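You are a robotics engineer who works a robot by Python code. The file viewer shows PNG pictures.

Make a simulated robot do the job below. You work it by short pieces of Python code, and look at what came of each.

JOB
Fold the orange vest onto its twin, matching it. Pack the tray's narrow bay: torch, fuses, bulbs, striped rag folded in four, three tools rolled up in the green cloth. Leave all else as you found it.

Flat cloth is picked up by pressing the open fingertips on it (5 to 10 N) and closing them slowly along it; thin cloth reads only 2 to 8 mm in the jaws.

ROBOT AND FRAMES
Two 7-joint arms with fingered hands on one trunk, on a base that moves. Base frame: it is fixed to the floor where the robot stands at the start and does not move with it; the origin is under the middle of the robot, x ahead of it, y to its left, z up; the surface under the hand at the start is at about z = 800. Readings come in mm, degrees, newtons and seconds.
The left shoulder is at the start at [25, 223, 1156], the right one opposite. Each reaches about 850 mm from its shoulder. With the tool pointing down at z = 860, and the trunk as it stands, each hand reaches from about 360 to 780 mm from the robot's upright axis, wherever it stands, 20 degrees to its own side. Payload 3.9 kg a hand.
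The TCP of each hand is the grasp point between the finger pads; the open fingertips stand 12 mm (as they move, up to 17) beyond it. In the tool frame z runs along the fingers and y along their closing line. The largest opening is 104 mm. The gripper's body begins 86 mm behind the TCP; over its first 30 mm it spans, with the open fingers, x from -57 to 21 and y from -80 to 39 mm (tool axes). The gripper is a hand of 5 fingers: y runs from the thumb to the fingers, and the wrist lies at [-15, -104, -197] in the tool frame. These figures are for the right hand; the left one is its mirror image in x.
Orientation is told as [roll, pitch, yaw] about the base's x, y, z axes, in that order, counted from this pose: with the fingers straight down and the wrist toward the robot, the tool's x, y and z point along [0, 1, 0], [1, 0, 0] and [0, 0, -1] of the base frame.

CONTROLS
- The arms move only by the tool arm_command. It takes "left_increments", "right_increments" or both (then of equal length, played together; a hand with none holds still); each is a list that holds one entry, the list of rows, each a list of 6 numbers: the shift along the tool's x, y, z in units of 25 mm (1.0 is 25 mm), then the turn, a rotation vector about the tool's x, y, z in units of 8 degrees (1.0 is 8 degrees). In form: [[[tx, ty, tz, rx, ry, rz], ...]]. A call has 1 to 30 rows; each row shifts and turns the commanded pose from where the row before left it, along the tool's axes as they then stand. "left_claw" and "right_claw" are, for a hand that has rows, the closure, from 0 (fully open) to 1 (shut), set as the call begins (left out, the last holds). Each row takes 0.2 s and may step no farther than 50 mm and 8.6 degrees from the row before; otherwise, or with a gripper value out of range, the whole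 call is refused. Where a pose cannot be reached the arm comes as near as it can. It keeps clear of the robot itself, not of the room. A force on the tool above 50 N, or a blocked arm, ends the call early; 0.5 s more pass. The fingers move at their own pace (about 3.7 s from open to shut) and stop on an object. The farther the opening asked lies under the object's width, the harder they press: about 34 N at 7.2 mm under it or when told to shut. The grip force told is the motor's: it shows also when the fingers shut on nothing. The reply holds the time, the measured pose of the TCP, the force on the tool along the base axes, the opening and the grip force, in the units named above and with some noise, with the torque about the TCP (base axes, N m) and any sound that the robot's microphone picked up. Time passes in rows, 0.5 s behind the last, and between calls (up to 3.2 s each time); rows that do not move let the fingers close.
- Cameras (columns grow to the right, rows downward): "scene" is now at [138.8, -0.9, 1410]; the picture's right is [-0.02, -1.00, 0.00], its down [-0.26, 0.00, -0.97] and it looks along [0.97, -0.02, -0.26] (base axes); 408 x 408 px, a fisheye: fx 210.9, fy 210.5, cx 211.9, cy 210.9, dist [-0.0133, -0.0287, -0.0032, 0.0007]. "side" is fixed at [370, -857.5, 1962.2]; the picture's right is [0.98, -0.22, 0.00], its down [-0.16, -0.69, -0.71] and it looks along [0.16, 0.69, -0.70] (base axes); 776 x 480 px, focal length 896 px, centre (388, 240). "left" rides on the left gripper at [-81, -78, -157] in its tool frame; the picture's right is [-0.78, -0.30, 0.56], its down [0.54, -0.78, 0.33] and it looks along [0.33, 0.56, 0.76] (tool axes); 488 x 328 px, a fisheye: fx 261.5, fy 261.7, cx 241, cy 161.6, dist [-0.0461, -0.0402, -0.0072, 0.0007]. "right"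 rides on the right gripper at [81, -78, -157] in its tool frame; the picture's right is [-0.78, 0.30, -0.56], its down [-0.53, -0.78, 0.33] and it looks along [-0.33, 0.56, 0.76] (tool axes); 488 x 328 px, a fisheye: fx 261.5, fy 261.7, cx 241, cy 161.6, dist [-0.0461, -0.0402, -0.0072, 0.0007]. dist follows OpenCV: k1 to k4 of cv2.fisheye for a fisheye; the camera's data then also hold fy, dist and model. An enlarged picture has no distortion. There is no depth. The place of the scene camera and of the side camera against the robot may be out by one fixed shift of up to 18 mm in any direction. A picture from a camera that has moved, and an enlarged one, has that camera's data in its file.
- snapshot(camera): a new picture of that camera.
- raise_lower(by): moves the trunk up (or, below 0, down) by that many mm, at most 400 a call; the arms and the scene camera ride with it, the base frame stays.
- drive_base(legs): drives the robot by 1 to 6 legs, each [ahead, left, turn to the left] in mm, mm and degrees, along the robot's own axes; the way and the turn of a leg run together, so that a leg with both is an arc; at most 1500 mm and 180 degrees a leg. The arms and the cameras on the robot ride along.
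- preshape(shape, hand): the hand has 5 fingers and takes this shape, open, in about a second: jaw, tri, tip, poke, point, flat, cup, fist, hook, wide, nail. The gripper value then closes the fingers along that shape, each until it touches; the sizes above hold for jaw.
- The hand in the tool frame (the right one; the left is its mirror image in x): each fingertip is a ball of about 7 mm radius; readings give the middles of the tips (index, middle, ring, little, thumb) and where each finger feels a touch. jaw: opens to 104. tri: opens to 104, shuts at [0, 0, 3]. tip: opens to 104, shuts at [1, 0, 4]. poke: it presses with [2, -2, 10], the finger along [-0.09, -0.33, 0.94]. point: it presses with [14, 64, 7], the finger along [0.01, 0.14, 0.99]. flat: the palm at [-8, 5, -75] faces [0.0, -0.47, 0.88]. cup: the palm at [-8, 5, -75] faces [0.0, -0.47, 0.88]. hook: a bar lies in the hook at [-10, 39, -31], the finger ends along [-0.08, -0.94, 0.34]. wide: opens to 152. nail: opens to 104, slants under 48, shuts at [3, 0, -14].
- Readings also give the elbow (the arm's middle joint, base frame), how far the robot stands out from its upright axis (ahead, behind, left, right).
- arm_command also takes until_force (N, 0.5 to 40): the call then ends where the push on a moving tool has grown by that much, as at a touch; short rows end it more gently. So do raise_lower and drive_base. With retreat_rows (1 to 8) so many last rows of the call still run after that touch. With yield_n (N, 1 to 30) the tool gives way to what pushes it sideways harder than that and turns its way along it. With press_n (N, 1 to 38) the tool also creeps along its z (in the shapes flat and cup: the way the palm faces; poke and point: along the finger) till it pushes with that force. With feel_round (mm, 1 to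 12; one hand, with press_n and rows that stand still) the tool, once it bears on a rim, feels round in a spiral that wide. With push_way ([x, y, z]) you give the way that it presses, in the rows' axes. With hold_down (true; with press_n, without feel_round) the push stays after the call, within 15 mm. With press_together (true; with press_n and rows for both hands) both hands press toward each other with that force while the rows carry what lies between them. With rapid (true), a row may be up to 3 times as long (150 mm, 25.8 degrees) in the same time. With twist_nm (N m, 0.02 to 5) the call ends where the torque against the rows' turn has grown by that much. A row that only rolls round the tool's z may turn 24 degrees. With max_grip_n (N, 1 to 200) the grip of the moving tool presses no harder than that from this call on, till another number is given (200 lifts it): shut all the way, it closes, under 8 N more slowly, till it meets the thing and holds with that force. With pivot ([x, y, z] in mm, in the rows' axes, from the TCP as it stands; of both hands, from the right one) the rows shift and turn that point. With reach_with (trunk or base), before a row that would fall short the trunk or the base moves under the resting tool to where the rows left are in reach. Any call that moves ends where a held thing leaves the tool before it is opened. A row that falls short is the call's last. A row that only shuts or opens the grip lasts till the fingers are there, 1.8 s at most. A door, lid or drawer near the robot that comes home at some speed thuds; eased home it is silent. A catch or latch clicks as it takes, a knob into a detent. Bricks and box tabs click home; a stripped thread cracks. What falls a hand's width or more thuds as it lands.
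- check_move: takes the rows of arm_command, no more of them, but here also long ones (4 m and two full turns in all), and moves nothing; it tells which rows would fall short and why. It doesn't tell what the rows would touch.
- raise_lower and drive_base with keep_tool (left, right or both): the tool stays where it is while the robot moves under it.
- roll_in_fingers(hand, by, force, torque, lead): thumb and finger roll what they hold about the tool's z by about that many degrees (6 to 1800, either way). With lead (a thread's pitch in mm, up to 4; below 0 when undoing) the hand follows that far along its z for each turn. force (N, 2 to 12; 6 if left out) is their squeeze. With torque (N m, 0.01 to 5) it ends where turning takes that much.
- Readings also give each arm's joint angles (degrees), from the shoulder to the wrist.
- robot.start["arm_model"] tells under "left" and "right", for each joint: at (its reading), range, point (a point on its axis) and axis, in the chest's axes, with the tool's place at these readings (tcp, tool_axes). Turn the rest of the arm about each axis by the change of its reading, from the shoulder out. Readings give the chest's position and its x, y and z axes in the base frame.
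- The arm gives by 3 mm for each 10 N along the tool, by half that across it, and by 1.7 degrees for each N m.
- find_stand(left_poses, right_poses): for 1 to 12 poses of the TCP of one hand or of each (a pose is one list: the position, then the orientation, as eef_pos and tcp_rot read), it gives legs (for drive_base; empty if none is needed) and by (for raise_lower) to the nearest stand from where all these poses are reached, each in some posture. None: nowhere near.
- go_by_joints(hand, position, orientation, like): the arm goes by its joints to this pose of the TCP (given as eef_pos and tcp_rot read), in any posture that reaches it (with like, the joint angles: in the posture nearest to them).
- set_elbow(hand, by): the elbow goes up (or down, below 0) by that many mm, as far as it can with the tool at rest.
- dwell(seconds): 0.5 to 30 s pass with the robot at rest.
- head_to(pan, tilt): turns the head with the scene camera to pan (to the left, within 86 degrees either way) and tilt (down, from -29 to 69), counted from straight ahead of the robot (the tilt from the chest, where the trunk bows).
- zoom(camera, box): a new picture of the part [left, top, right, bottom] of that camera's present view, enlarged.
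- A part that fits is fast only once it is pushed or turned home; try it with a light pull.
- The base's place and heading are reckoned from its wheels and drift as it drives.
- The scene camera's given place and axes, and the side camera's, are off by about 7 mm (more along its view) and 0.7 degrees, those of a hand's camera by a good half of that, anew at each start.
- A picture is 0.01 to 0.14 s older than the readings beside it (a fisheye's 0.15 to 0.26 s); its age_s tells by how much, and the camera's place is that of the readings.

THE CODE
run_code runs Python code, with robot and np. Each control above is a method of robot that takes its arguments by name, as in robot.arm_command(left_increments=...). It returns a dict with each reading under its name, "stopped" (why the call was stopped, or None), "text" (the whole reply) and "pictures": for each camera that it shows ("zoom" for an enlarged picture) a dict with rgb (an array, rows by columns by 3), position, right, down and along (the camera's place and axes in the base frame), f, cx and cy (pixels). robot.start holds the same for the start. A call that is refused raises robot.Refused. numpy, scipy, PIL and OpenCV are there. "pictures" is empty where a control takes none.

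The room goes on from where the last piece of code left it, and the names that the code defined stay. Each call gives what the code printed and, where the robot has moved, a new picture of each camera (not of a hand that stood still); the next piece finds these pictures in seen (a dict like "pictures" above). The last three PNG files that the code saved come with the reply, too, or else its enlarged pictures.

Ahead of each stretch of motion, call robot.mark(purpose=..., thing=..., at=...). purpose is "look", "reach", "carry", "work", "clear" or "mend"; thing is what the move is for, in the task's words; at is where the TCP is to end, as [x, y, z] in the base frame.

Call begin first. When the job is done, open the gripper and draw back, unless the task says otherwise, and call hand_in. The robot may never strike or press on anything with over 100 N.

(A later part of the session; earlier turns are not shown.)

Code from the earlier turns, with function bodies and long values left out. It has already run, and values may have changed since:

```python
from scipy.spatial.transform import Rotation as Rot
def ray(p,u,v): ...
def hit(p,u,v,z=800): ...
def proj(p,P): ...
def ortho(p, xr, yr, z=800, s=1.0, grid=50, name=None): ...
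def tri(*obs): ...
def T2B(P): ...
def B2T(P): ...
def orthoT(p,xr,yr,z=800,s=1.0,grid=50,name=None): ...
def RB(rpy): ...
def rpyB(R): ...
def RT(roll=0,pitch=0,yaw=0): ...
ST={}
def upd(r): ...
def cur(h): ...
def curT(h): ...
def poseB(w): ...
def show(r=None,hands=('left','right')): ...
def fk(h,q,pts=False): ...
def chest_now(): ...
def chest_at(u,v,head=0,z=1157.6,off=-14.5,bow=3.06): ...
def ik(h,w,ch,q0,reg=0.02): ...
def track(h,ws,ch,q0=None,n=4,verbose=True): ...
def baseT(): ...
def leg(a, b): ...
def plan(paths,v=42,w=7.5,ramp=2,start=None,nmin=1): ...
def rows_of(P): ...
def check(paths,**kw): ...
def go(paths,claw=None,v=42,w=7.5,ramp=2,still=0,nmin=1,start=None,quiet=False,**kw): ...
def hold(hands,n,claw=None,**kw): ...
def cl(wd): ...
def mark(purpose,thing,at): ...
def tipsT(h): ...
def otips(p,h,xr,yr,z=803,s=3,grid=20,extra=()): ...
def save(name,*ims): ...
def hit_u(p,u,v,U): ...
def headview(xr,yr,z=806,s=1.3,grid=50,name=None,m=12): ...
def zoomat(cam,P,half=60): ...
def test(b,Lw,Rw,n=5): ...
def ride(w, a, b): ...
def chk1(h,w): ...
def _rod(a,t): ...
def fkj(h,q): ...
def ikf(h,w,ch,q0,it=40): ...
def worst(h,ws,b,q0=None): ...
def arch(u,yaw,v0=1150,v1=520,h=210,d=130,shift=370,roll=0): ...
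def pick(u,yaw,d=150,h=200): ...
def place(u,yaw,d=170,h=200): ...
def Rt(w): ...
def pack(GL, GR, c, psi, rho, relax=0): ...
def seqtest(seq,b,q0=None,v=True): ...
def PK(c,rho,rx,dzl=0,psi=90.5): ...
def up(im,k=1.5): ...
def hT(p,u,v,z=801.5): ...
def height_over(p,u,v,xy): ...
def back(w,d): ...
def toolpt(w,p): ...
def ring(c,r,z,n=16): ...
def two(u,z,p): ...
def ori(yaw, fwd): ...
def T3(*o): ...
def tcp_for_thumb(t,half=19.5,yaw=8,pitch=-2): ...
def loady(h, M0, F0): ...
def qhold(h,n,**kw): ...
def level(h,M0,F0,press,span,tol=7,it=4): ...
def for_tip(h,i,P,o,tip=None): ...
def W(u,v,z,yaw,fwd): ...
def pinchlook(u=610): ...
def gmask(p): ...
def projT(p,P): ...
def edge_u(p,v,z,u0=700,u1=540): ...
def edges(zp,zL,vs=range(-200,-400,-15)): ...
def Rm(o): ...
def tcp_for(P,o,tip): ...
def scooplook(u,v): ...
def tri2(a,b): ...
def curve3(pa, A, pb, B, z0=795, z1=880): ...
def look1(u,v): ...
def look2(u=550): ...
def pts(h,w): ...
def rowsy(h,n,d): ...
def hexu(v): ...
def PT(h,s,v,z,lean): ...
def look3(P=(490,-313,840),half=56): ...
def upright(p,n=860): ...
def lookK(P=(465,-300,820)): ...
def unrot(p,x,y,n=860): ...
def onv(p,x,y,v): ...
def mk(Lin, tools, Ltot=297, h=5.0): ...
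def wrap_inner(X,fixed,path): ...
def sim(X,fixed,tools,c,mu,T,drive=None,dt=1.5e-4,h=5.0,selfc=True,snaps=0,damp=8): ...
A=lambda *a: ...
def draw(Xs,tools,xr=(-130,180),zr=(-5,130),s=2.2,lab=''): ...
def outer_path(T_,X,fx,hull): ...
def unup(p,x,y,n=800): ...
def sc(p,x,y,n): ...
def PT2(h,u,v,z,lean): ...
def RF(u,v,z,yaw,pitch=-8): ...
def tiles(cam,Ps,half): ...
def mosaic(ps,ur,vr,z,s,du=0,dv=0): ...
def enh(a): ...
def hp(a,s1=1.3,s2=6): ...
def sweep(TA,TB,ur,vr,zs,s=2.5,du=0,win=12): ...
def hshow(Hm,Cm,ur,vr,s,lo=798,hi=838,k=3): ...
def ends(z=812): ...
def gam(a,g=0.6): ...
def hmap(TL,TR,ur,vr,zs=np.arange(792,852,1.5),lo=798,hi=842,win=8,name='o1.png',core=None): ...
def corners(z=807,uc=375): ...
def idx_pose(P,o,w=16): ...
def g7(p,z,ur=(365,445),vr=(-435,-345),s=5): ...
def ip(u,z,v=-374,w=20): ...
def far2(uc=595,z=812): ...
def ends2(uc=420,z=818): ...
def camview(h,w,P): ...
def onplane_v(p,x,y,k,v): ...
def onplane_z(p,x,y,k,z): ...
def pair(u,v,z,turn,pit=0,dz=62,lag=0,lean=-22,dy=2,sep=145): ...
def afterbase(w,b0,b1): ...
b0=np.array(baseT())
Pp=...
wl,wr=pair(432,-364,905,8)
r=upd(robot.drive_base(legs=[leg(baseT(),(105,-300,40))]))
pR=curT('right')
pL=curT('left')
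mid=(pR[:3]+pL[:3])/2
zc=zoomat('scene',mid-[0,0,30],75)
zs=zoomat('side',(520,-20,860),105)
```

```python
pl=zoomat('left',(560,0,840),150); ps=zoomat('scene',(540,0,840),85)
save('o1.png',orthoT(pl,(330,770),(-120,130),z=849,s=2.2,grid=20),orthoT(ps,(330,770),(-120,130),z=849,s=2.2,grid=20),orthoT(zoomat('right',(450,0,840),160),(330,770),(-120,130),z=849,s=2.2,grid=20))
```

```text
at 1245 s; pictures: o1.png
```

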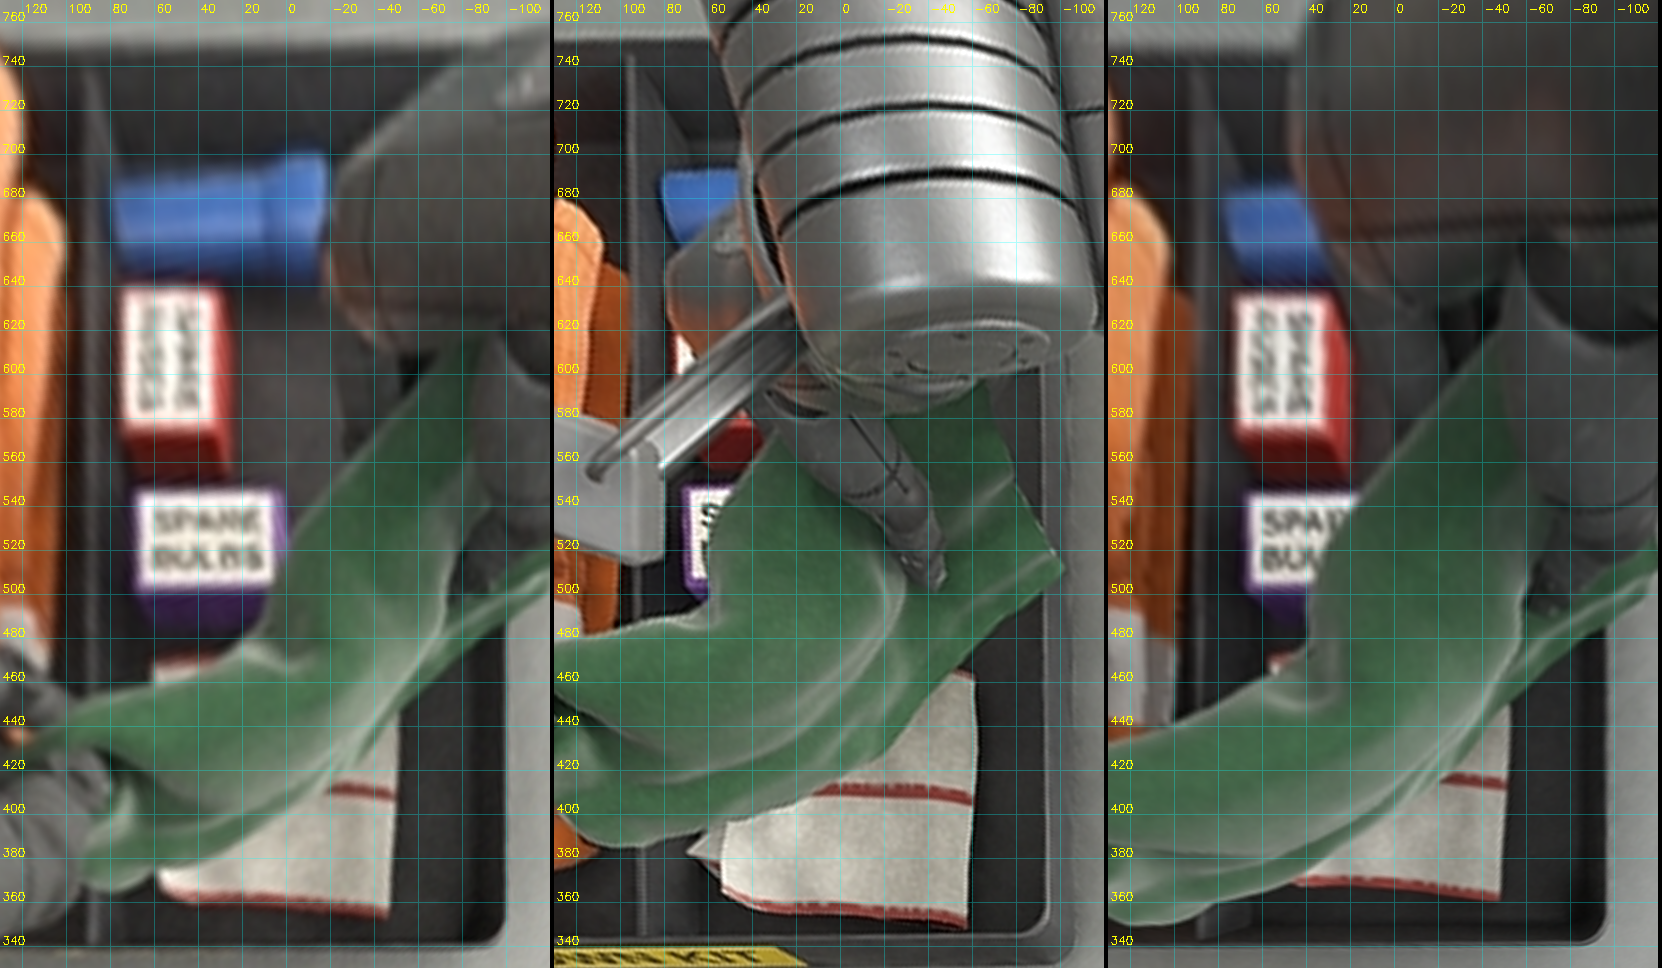

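```python
Pp=[pair(565,-38,905,70,2,lag=10),pair(618,-22,900,90,8,lag=22)]
paths={'left':[p[0] for p in Pp],'right':[p[1] for p in Pp]}
print(check(paths,v=12)['text'][:120])
r=go(paths,v=12,w=3.5,still=4)
print(r['stopped'])
save('o1.png',up(gam(zoomat('left',(570,-40,860),110)['rgb'],.6),1.9),up(gam(zoomat('right',(560,-40,860),160)['rgb'],.6),1.9))
zc=zoomat('scene',(550,-30,870),55); zs=zoomat('side',(570,-30,860),85); save('o3.png',up(gam(zc['rgb'],.7),1.8),up(gam(zs['rgb'],.7),1.5))
```

```text
13 rows; every row is in reach
left fingertips at the last pose, as now bent (base frame): [[464.0, 145.0, 962.0], [445.0, 142.0, 955.0], [428.0, 142.0, 952.0], [411.0, 145.0, 957.0], [455.0, 133.0, 961.0]]
right fingertips at the last pose, as now bent (base frame): [[588.0, 177.0, 896.0], [603.0, 176.0, 897.0], [618.0, 186.0, 899.0], [630.0, 203.0, 907.0], [600.0, 155.0, 901.0]]
every row is in reach
left fingertips at the last pose, as now bent (base frame): [[464.0, 145.0, 962.0], [445.0, 142.0,
L [473.3 -15.9 962.2 -21.9  -2.8  63.6] F [0.3 0.1 0.1] w 0.9 g 34.5 q [52, 10, -54, 118, 11, -111, 90]
R [618.5 -22.4 900.2   4.    8.   87.9] F [-0.  -0.1 -2.4] w 3.2 g 14.4 q [66, 27, -52, 77, 68, -78, -8]
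t 1249.2 base [ 107.5 -299. ] 40.2 chest [  98.7 -311.  1163. ] trunk [-277.0, 114.0]
None
at 1249 s; pictures: scene, right, left, side, o1.png, o3.png
```

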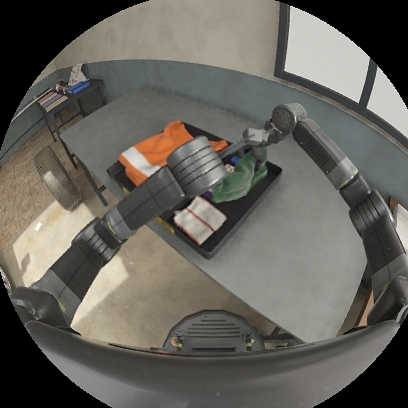

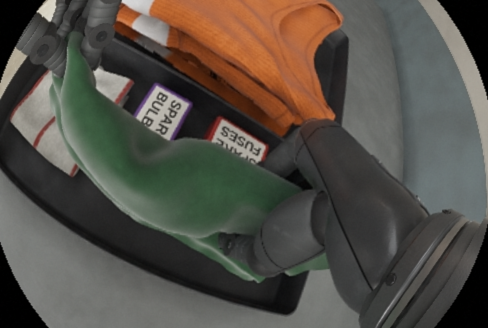

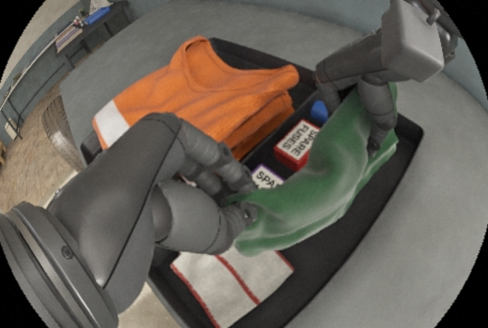

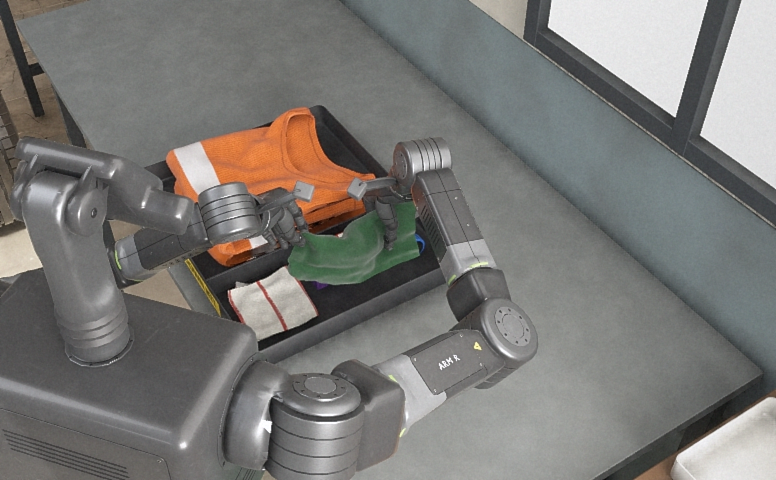

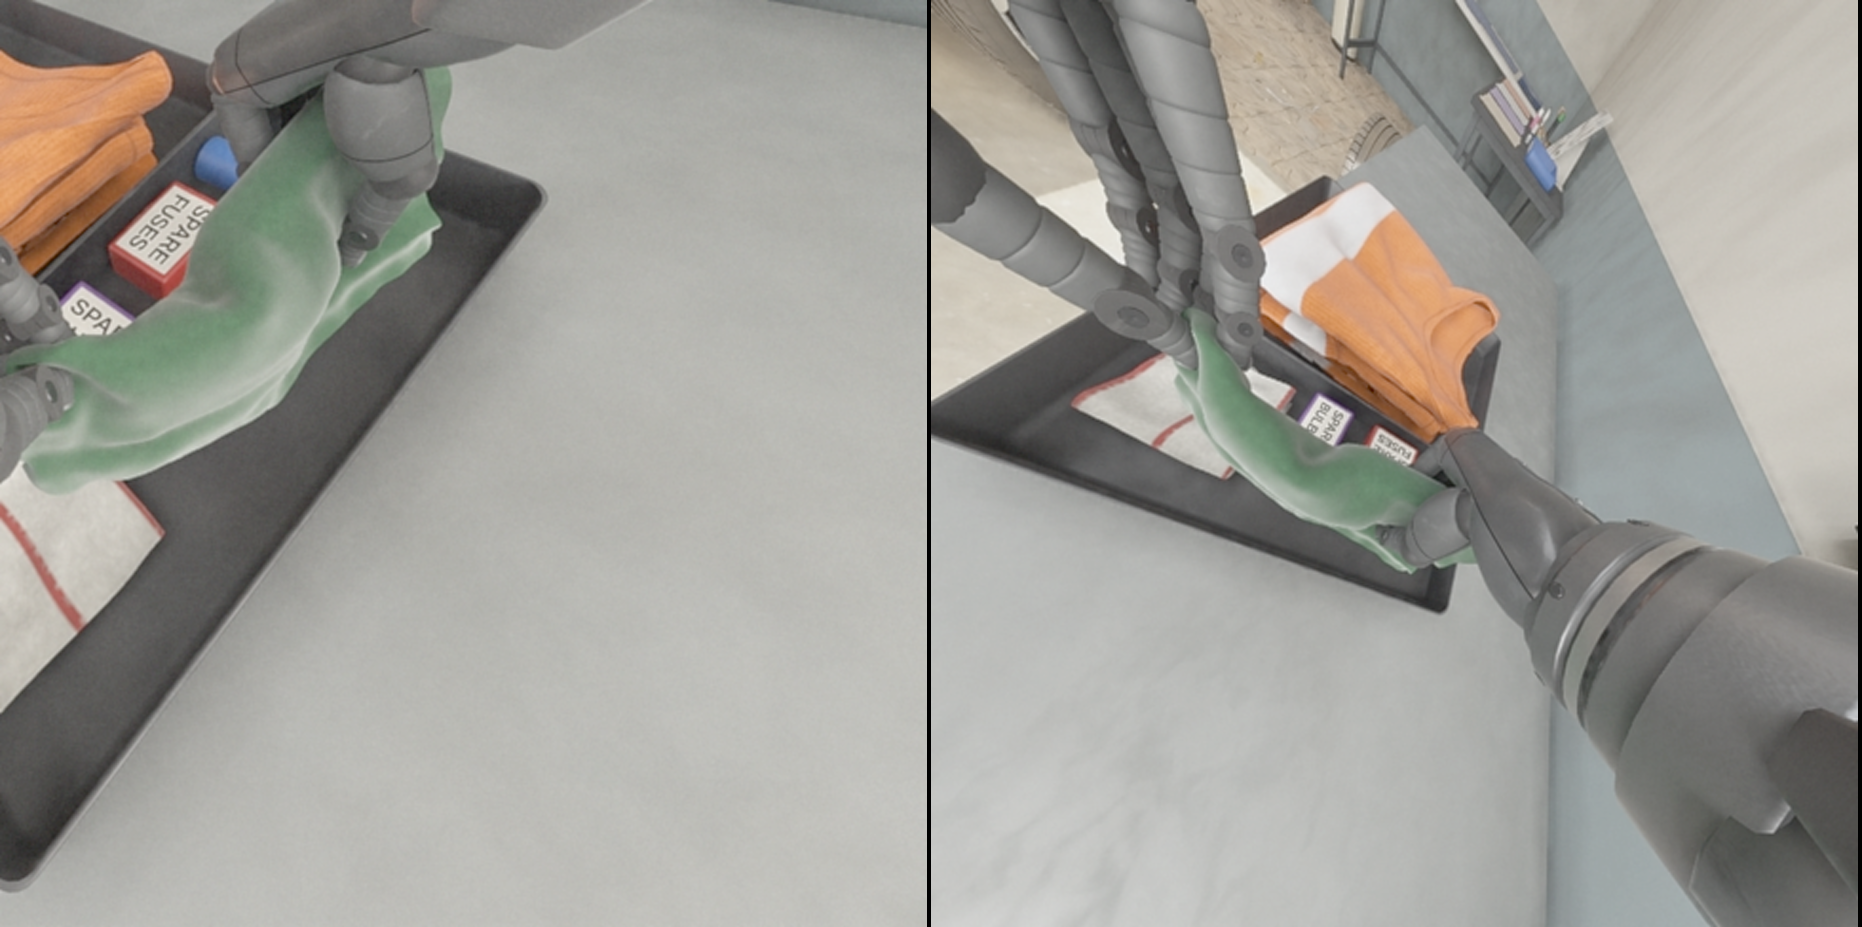

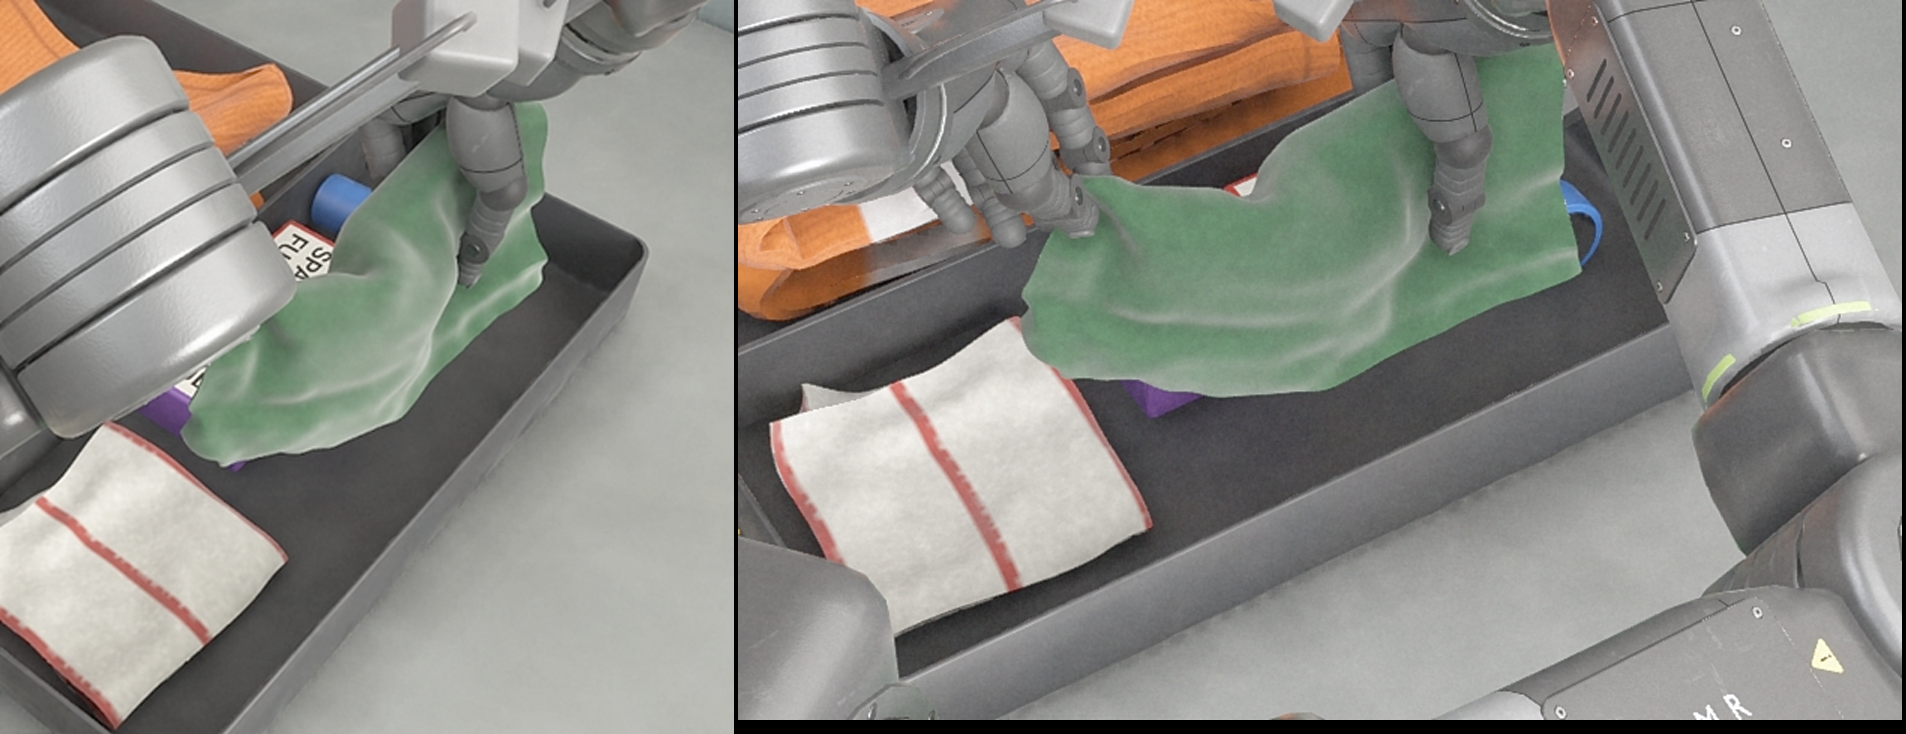

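```python
A=zoomat('left',(570,-40,880),100); S=zoomat('side',(570,-30,880),62); C=zoomat('scene',(570,-30,890),42)
Rr=zoomat('right',(580,-40,880),95)
save('o1.png',up(gam(A['rgb'],.6),2),up(gam(Rr['rgb'],.6),2))
save('o2.png',up(gam(C['rgb'],.6),2),up(gam(S['rgb'],.6),1.4)); print(A['rgb'].shape,Rr['rgb'].shape,C['rgb'].shape,S['rgb'].shape)
pr=robot.snapshot(camera='right')['pictures']['right']
save('o3.png',gam(orthoT(zoomat('left',(600,-70,840),130),(420,770),(-120,100),z=849.5,s=2.6,grid=20),.6),gam(orthoT(zoomat('right',(600,-70,840),140),(420,770),(-120,100),z=849.5,s=2.6,grid=20),.6),gam(orthoT(zoomat('scene',(600,-30,840),60),(420,770),(-120,100),z=849.5,s=2.6,grid=20),.6))
```

```text
(488, 488, 3) (488, 488, 3) (408, 408, 3) (480, 776, 3)
at 1249 s; pictures: o1.png, o2.png, o3.png
```

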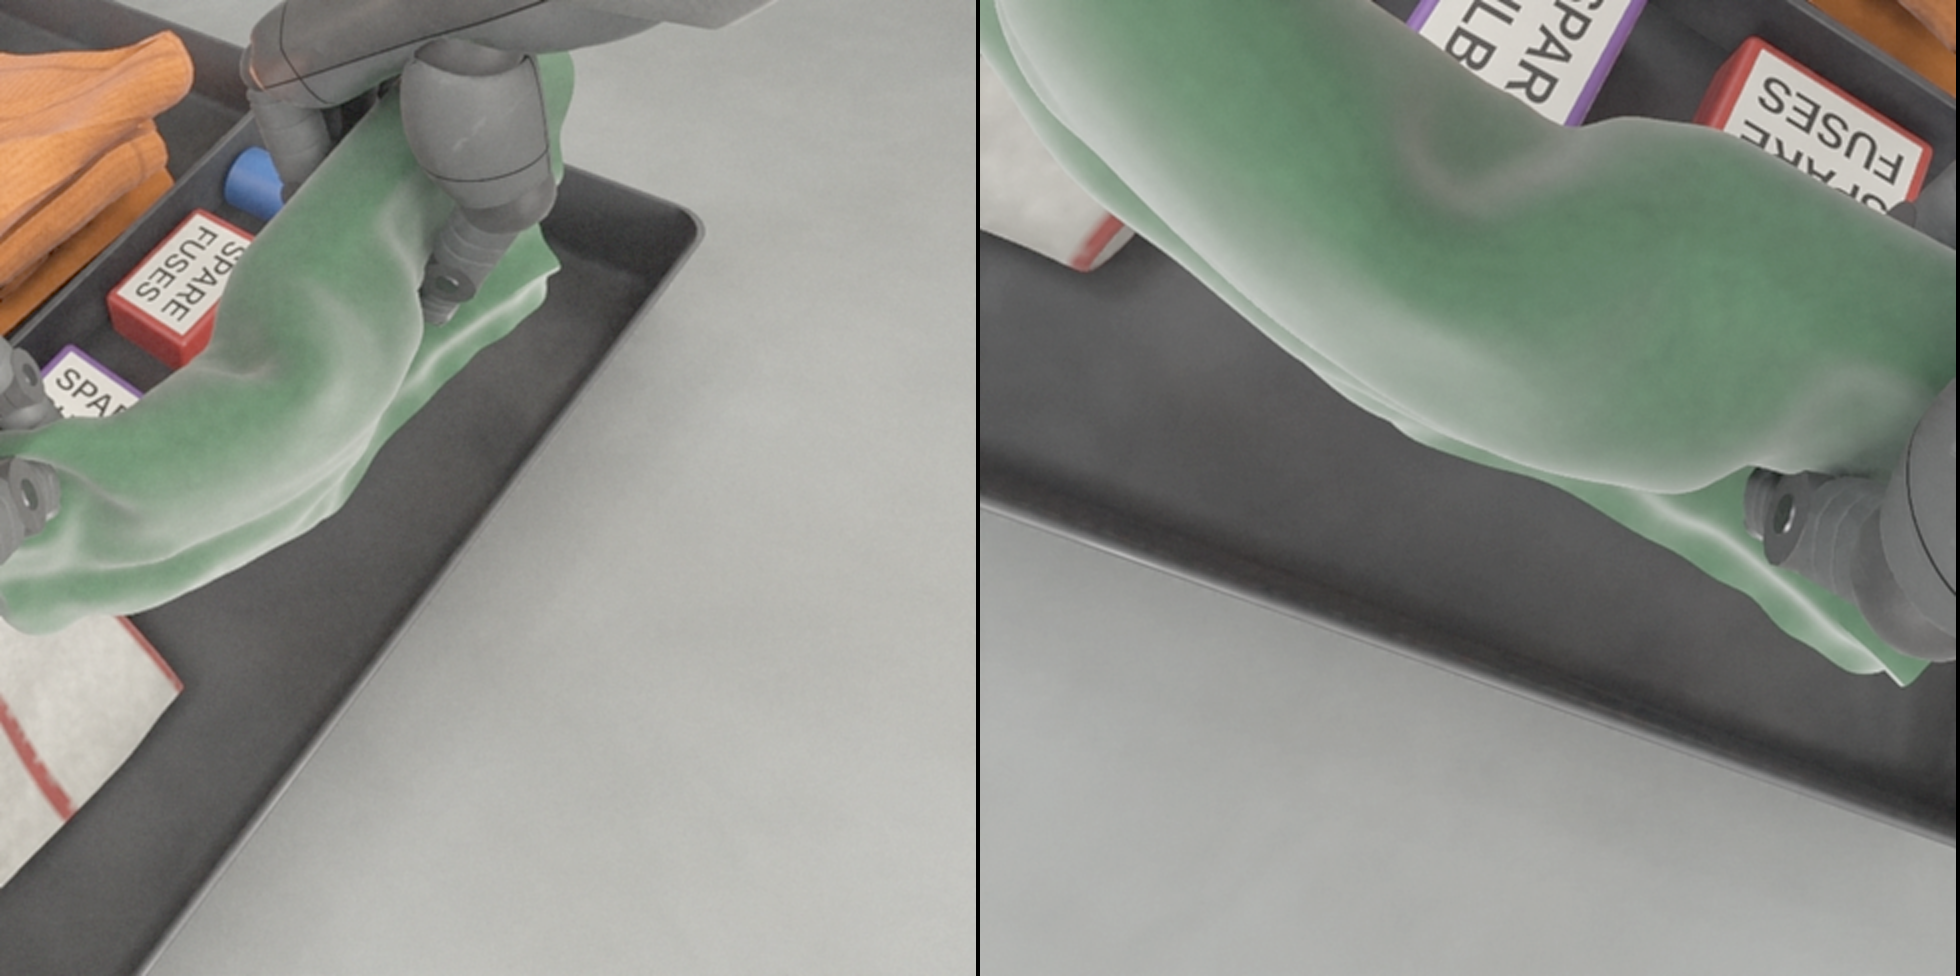

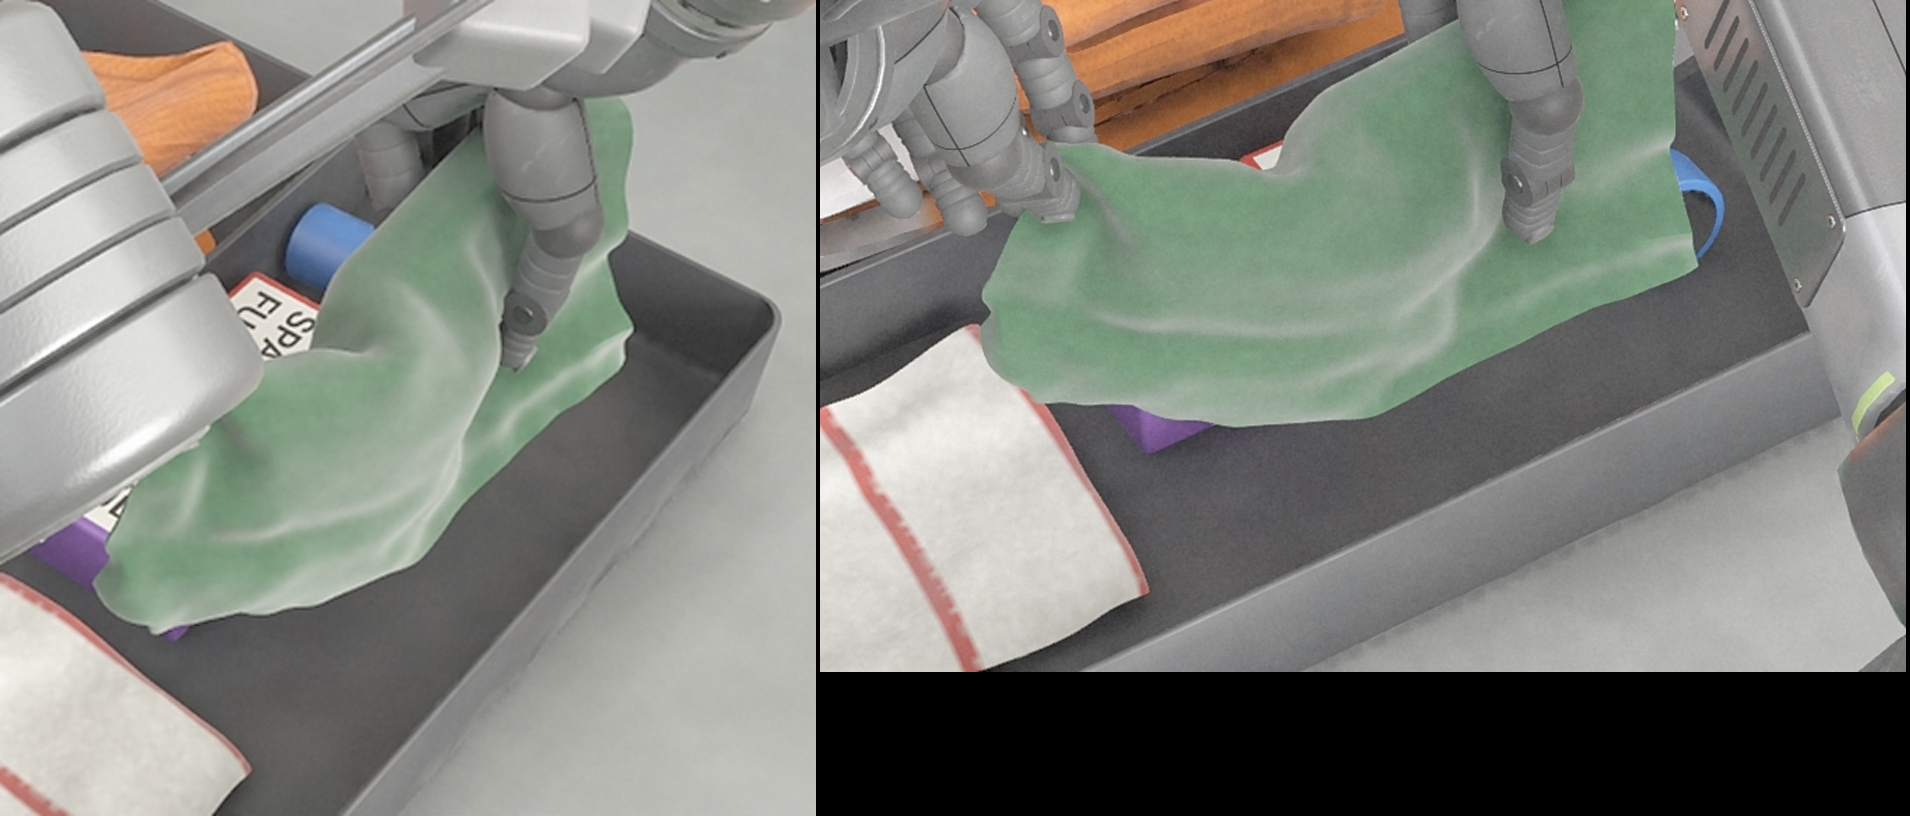

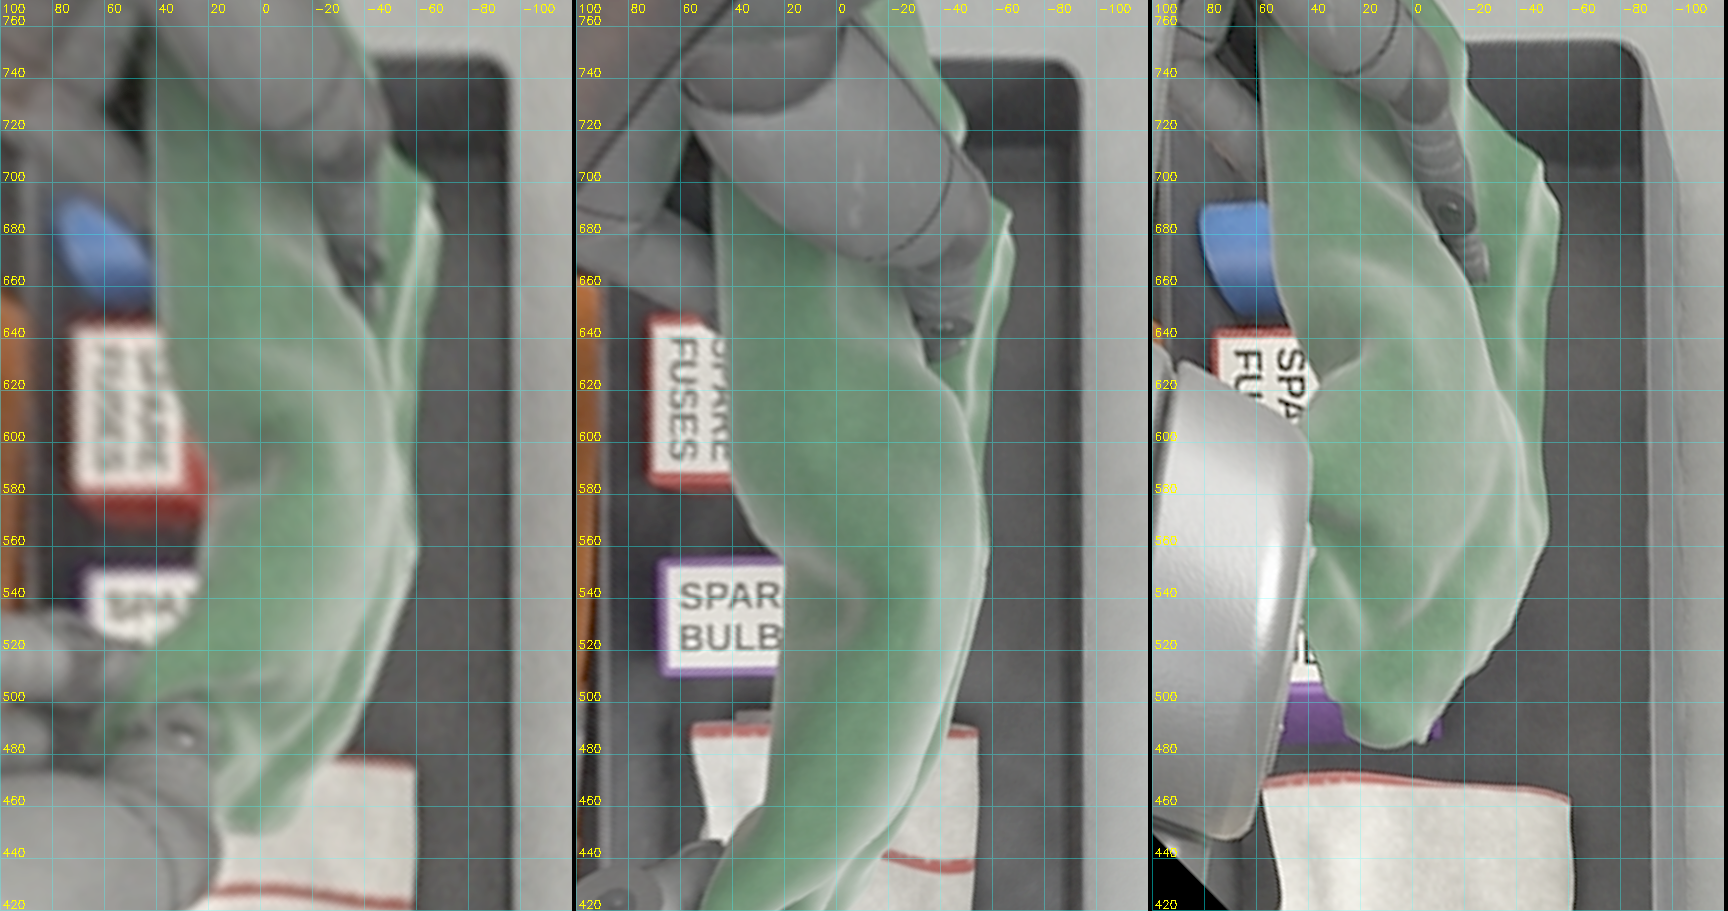

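```python
a=lambda x,y:(A,x/2,y/2); b=lambda x,y:(Rr,(x-980)/2,y/2); c=lambda x,y:(C,x/2,y/2); s_=lambda x,y:(S,(x-820)/1.4,y/1.4)
print('tail far crease',T3(a(559,267),b(1906,685)),T3(a(559,267),c(633,330)))
print('tail far corner',T3(a(545,303),c(622,365)),T3(a(545,303),s_(1697,266)))
print('tail mid',T3(a(330,513),c(415,563)),T3(a(330,513),s_(1370,417)),T3(a(330,513),b(1405,432)))
print('tail near',T3(a(45,632),c(158,630)))
print('far top',T3(a(568,60),c(625,105)))
print('thumb',T3(a(440,318),c(517,367)),np.round(tipsT('right'),1).tolist())
Ps=[(u,-25,920) for u in (500,560,620)]
TL=tiles('left',Ps,60); TR=tiles('right',Ps,60)
Cc=sweep(TL,TR,(470,660),(-70,30),np.arange(860,985,1.5),s=2.0,du=0,win=8); zs_=np.arange(860,985,1.5); Hm=zs_[Cc.argmax(0)]; Cm=Cc.max(0)
vs=list(range(20,-70,-10)); print(vs)
for u in range(640,470,-15): print(u,[int(Hm[int((660-u)*2),int((30-v)*2)]) if Cm[int((660-u)*2),int((30-v)*2)]>0.55 else 0 for v in vs])
```

```text
tail far crease (array([666.3, -68.5, 885.6]), array([1., 1.])) (array([645.1, -72.2, 909.7]), array([0.6, 0.6]))
tail far corner (array([637.5, -74.6, 901.1]), array([0.4, 0.4])) (array([658.9, -70.5, 888.3]), array([8.5, 8.5]))
tail mid (array([547.3, -60.9, 872.3]), array([1., 1.])) (array([547.5, -63.8, 884.5]), array([3.9, 3.9])) (array([554.8, -58.6, 853.7]), array([0.4, 0.4]))
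tail near (array([454.6, -28.2, 902.6]), array([0.1, 0.1]))
far top (array([ 617.7,  -59.7, 1004.7]), array([1.8, 1.8]))
thumb (array([605.5, -54.6, 912.1]), array([2., 2.])) [[613.1, -20.2, 896.9], [628.4, -24.5, 896.8], [645.1, -20.4, 899.1], [662.0, -8.8, 907.7], [619.2, -45.1, 901.4]]
[20, 10, 0, -10, -20, -30, -40, -50, -60]
640 [0, 0, 0, 0, 0, 0, 0, 0, 860]
625 [0, 0, 936, 951, 0, 0, 0, 0, 0]
610 [0, 0, 953, 953, 959, 942, 944, 974, 972]
595 [0, 0, 0, 0, 0, 957, 950, 930, 0]
580 [0, 0, 0, 939, 953, 951, 0, 881, 861]
565 [0, 0, 0, 0, 0, 951, 0, 0, 899]
550 [891, 0, 0, 0, 0, 0, 888, 941, 0]
535 [881, 0, 0, 0, 0, 912, 0, 909, 911]
520 [957, 0, 0, 0, 944, 0, 0, 914, 912]
505 [0, 0, 0, 0, 0, 0, 0, 873, 959]
490 [966, 0, 0, 0, 0, 0, 929, 0, 0]
475 [965, 965, 0, 0, 860, 0, 900, 0, 0]
at 1249 s; pictures: 3307_zoom.png, 3309_zoom.png, 3311_zoom.png
```

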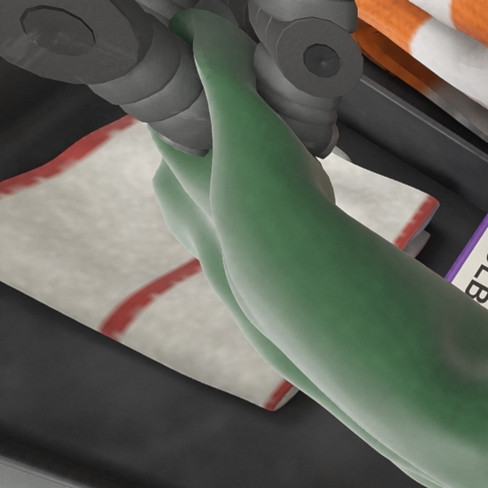

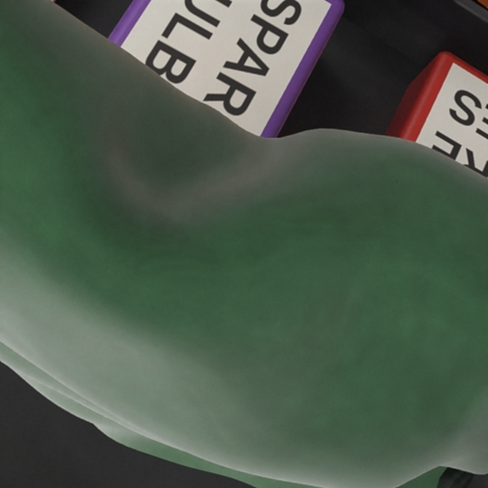

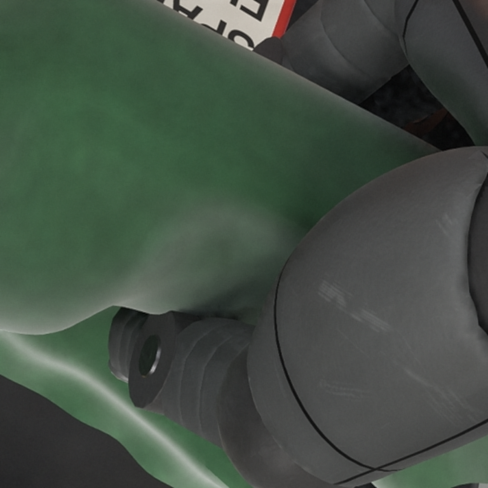

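```python
def PP(u,v,z,pit,vl,dz=62,ul=None):
    wl,wr=pair(u,v,z,90,pit,dz=dz,lag=22); wl[1]=vl
    if ul is not None: wl[0]=ul
    return wl,wr
Pp=[PP(618,-12,875,-7,-19),PP(618,-6,849,-16,-24)]
paths={'left':[p[0] for p in Pp],'right':[p[1] for p in Pp]}
print(pts('left',Pp[-1][0]),pts('right',Pp[-1][1]))
print(check(paths,v=12)['text'][:40])
```

```text
{'cam': [449, -109, 1083], 'wrist': [345, -87, 1082], 'thumb': [423, -70, 968], 'knuck': [474, 16, 982], 'little': [426, 36, 950]} {'cam': [544, -123, 983], 'wrist': [641, -161, 1008], 'thumb': [620, -82, 895], 'knuck': [614, 13, 928], 'little': [673, 10, 913]}
7 rows; every row is in reach
left fingertips at the last pose, as now bent (base frame): [[466.0, 138.0, 911.0], [448.0, 134.0, 904.0], [431.0, 134.0, 900.0], [413.0, 137.0, 906.0], [457.0, 126.0, 910.0]]
right fingertips at the last pose, as now bent (base frame): [[582.0, 193.0, 846.0], [597.0, 193.0, 845.0], [613.0, 202.0, 849.0], [626.0, 214.0, 861.0], [595.0, 172.0, 841.0]]
every row is in reach
left fingertips at
at 1249 s; pictures: scene, side
```

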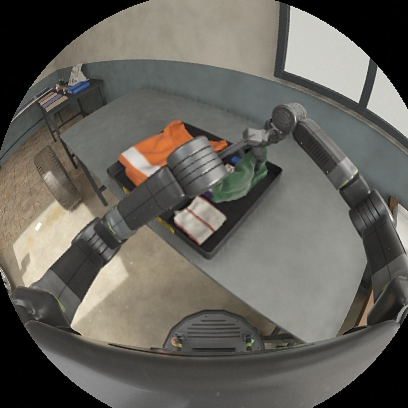

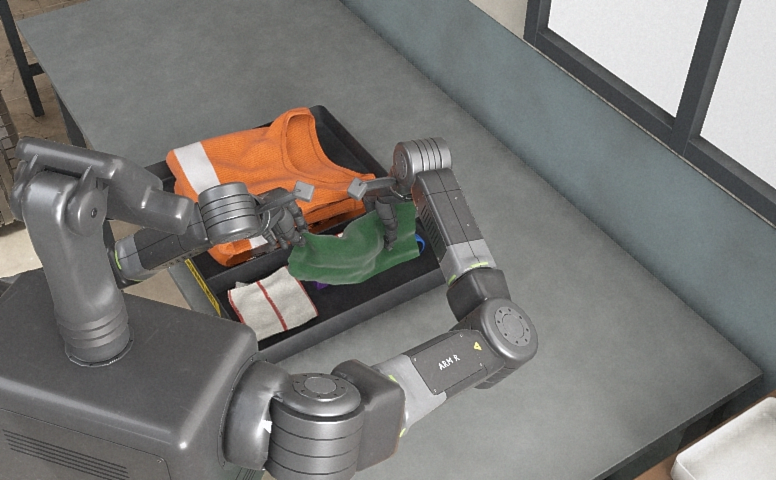

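```python
r=go(paths,v=8,w=3.5,still=3)
print(r['stopped'])
def bayviews(u=570,v=-40,z=835):
    global A,S,C,Rr
    A=zoomat('left',(u,v,z),100); S=zoomat('side',(u,v+10,z),62); C=zoomat('scene',(u,v,z),42); Rr=zoomat('right',(u+10,v,z),110)
    save('o1.png',up(gam(A['rgb'],.6),2),up(gam(Rr['rgb'],.6),2))
    save('o2.png',up(gam(C['rgb'],.6),2),up(gam(S['rgb'],.6),1.4))
bayviews()
```

```text
L [473.2 -23.4 910.2 -22.   -3.2  64.1] F [ 0.2 -0.1 -0.1] w 0.9 g 33.8 q [52, 14, -64, 116, 10, -104, 99]
R [618.3  -5.4 848.8   4.1 -16.1  88. ] F [-0.1  0.3 -2.3] w 3.2 g 14.7 q [48, 32, -44, 83, 71, -50, -20]
t 1251.8 base [ 107.5 -299. ] 40.2 chest [  98.5 -311.3 1163.2] trunk [-277.0, 114.0]
None
at 1252 s; pictures: scene, right, left, side, o1.png, o2.png
```

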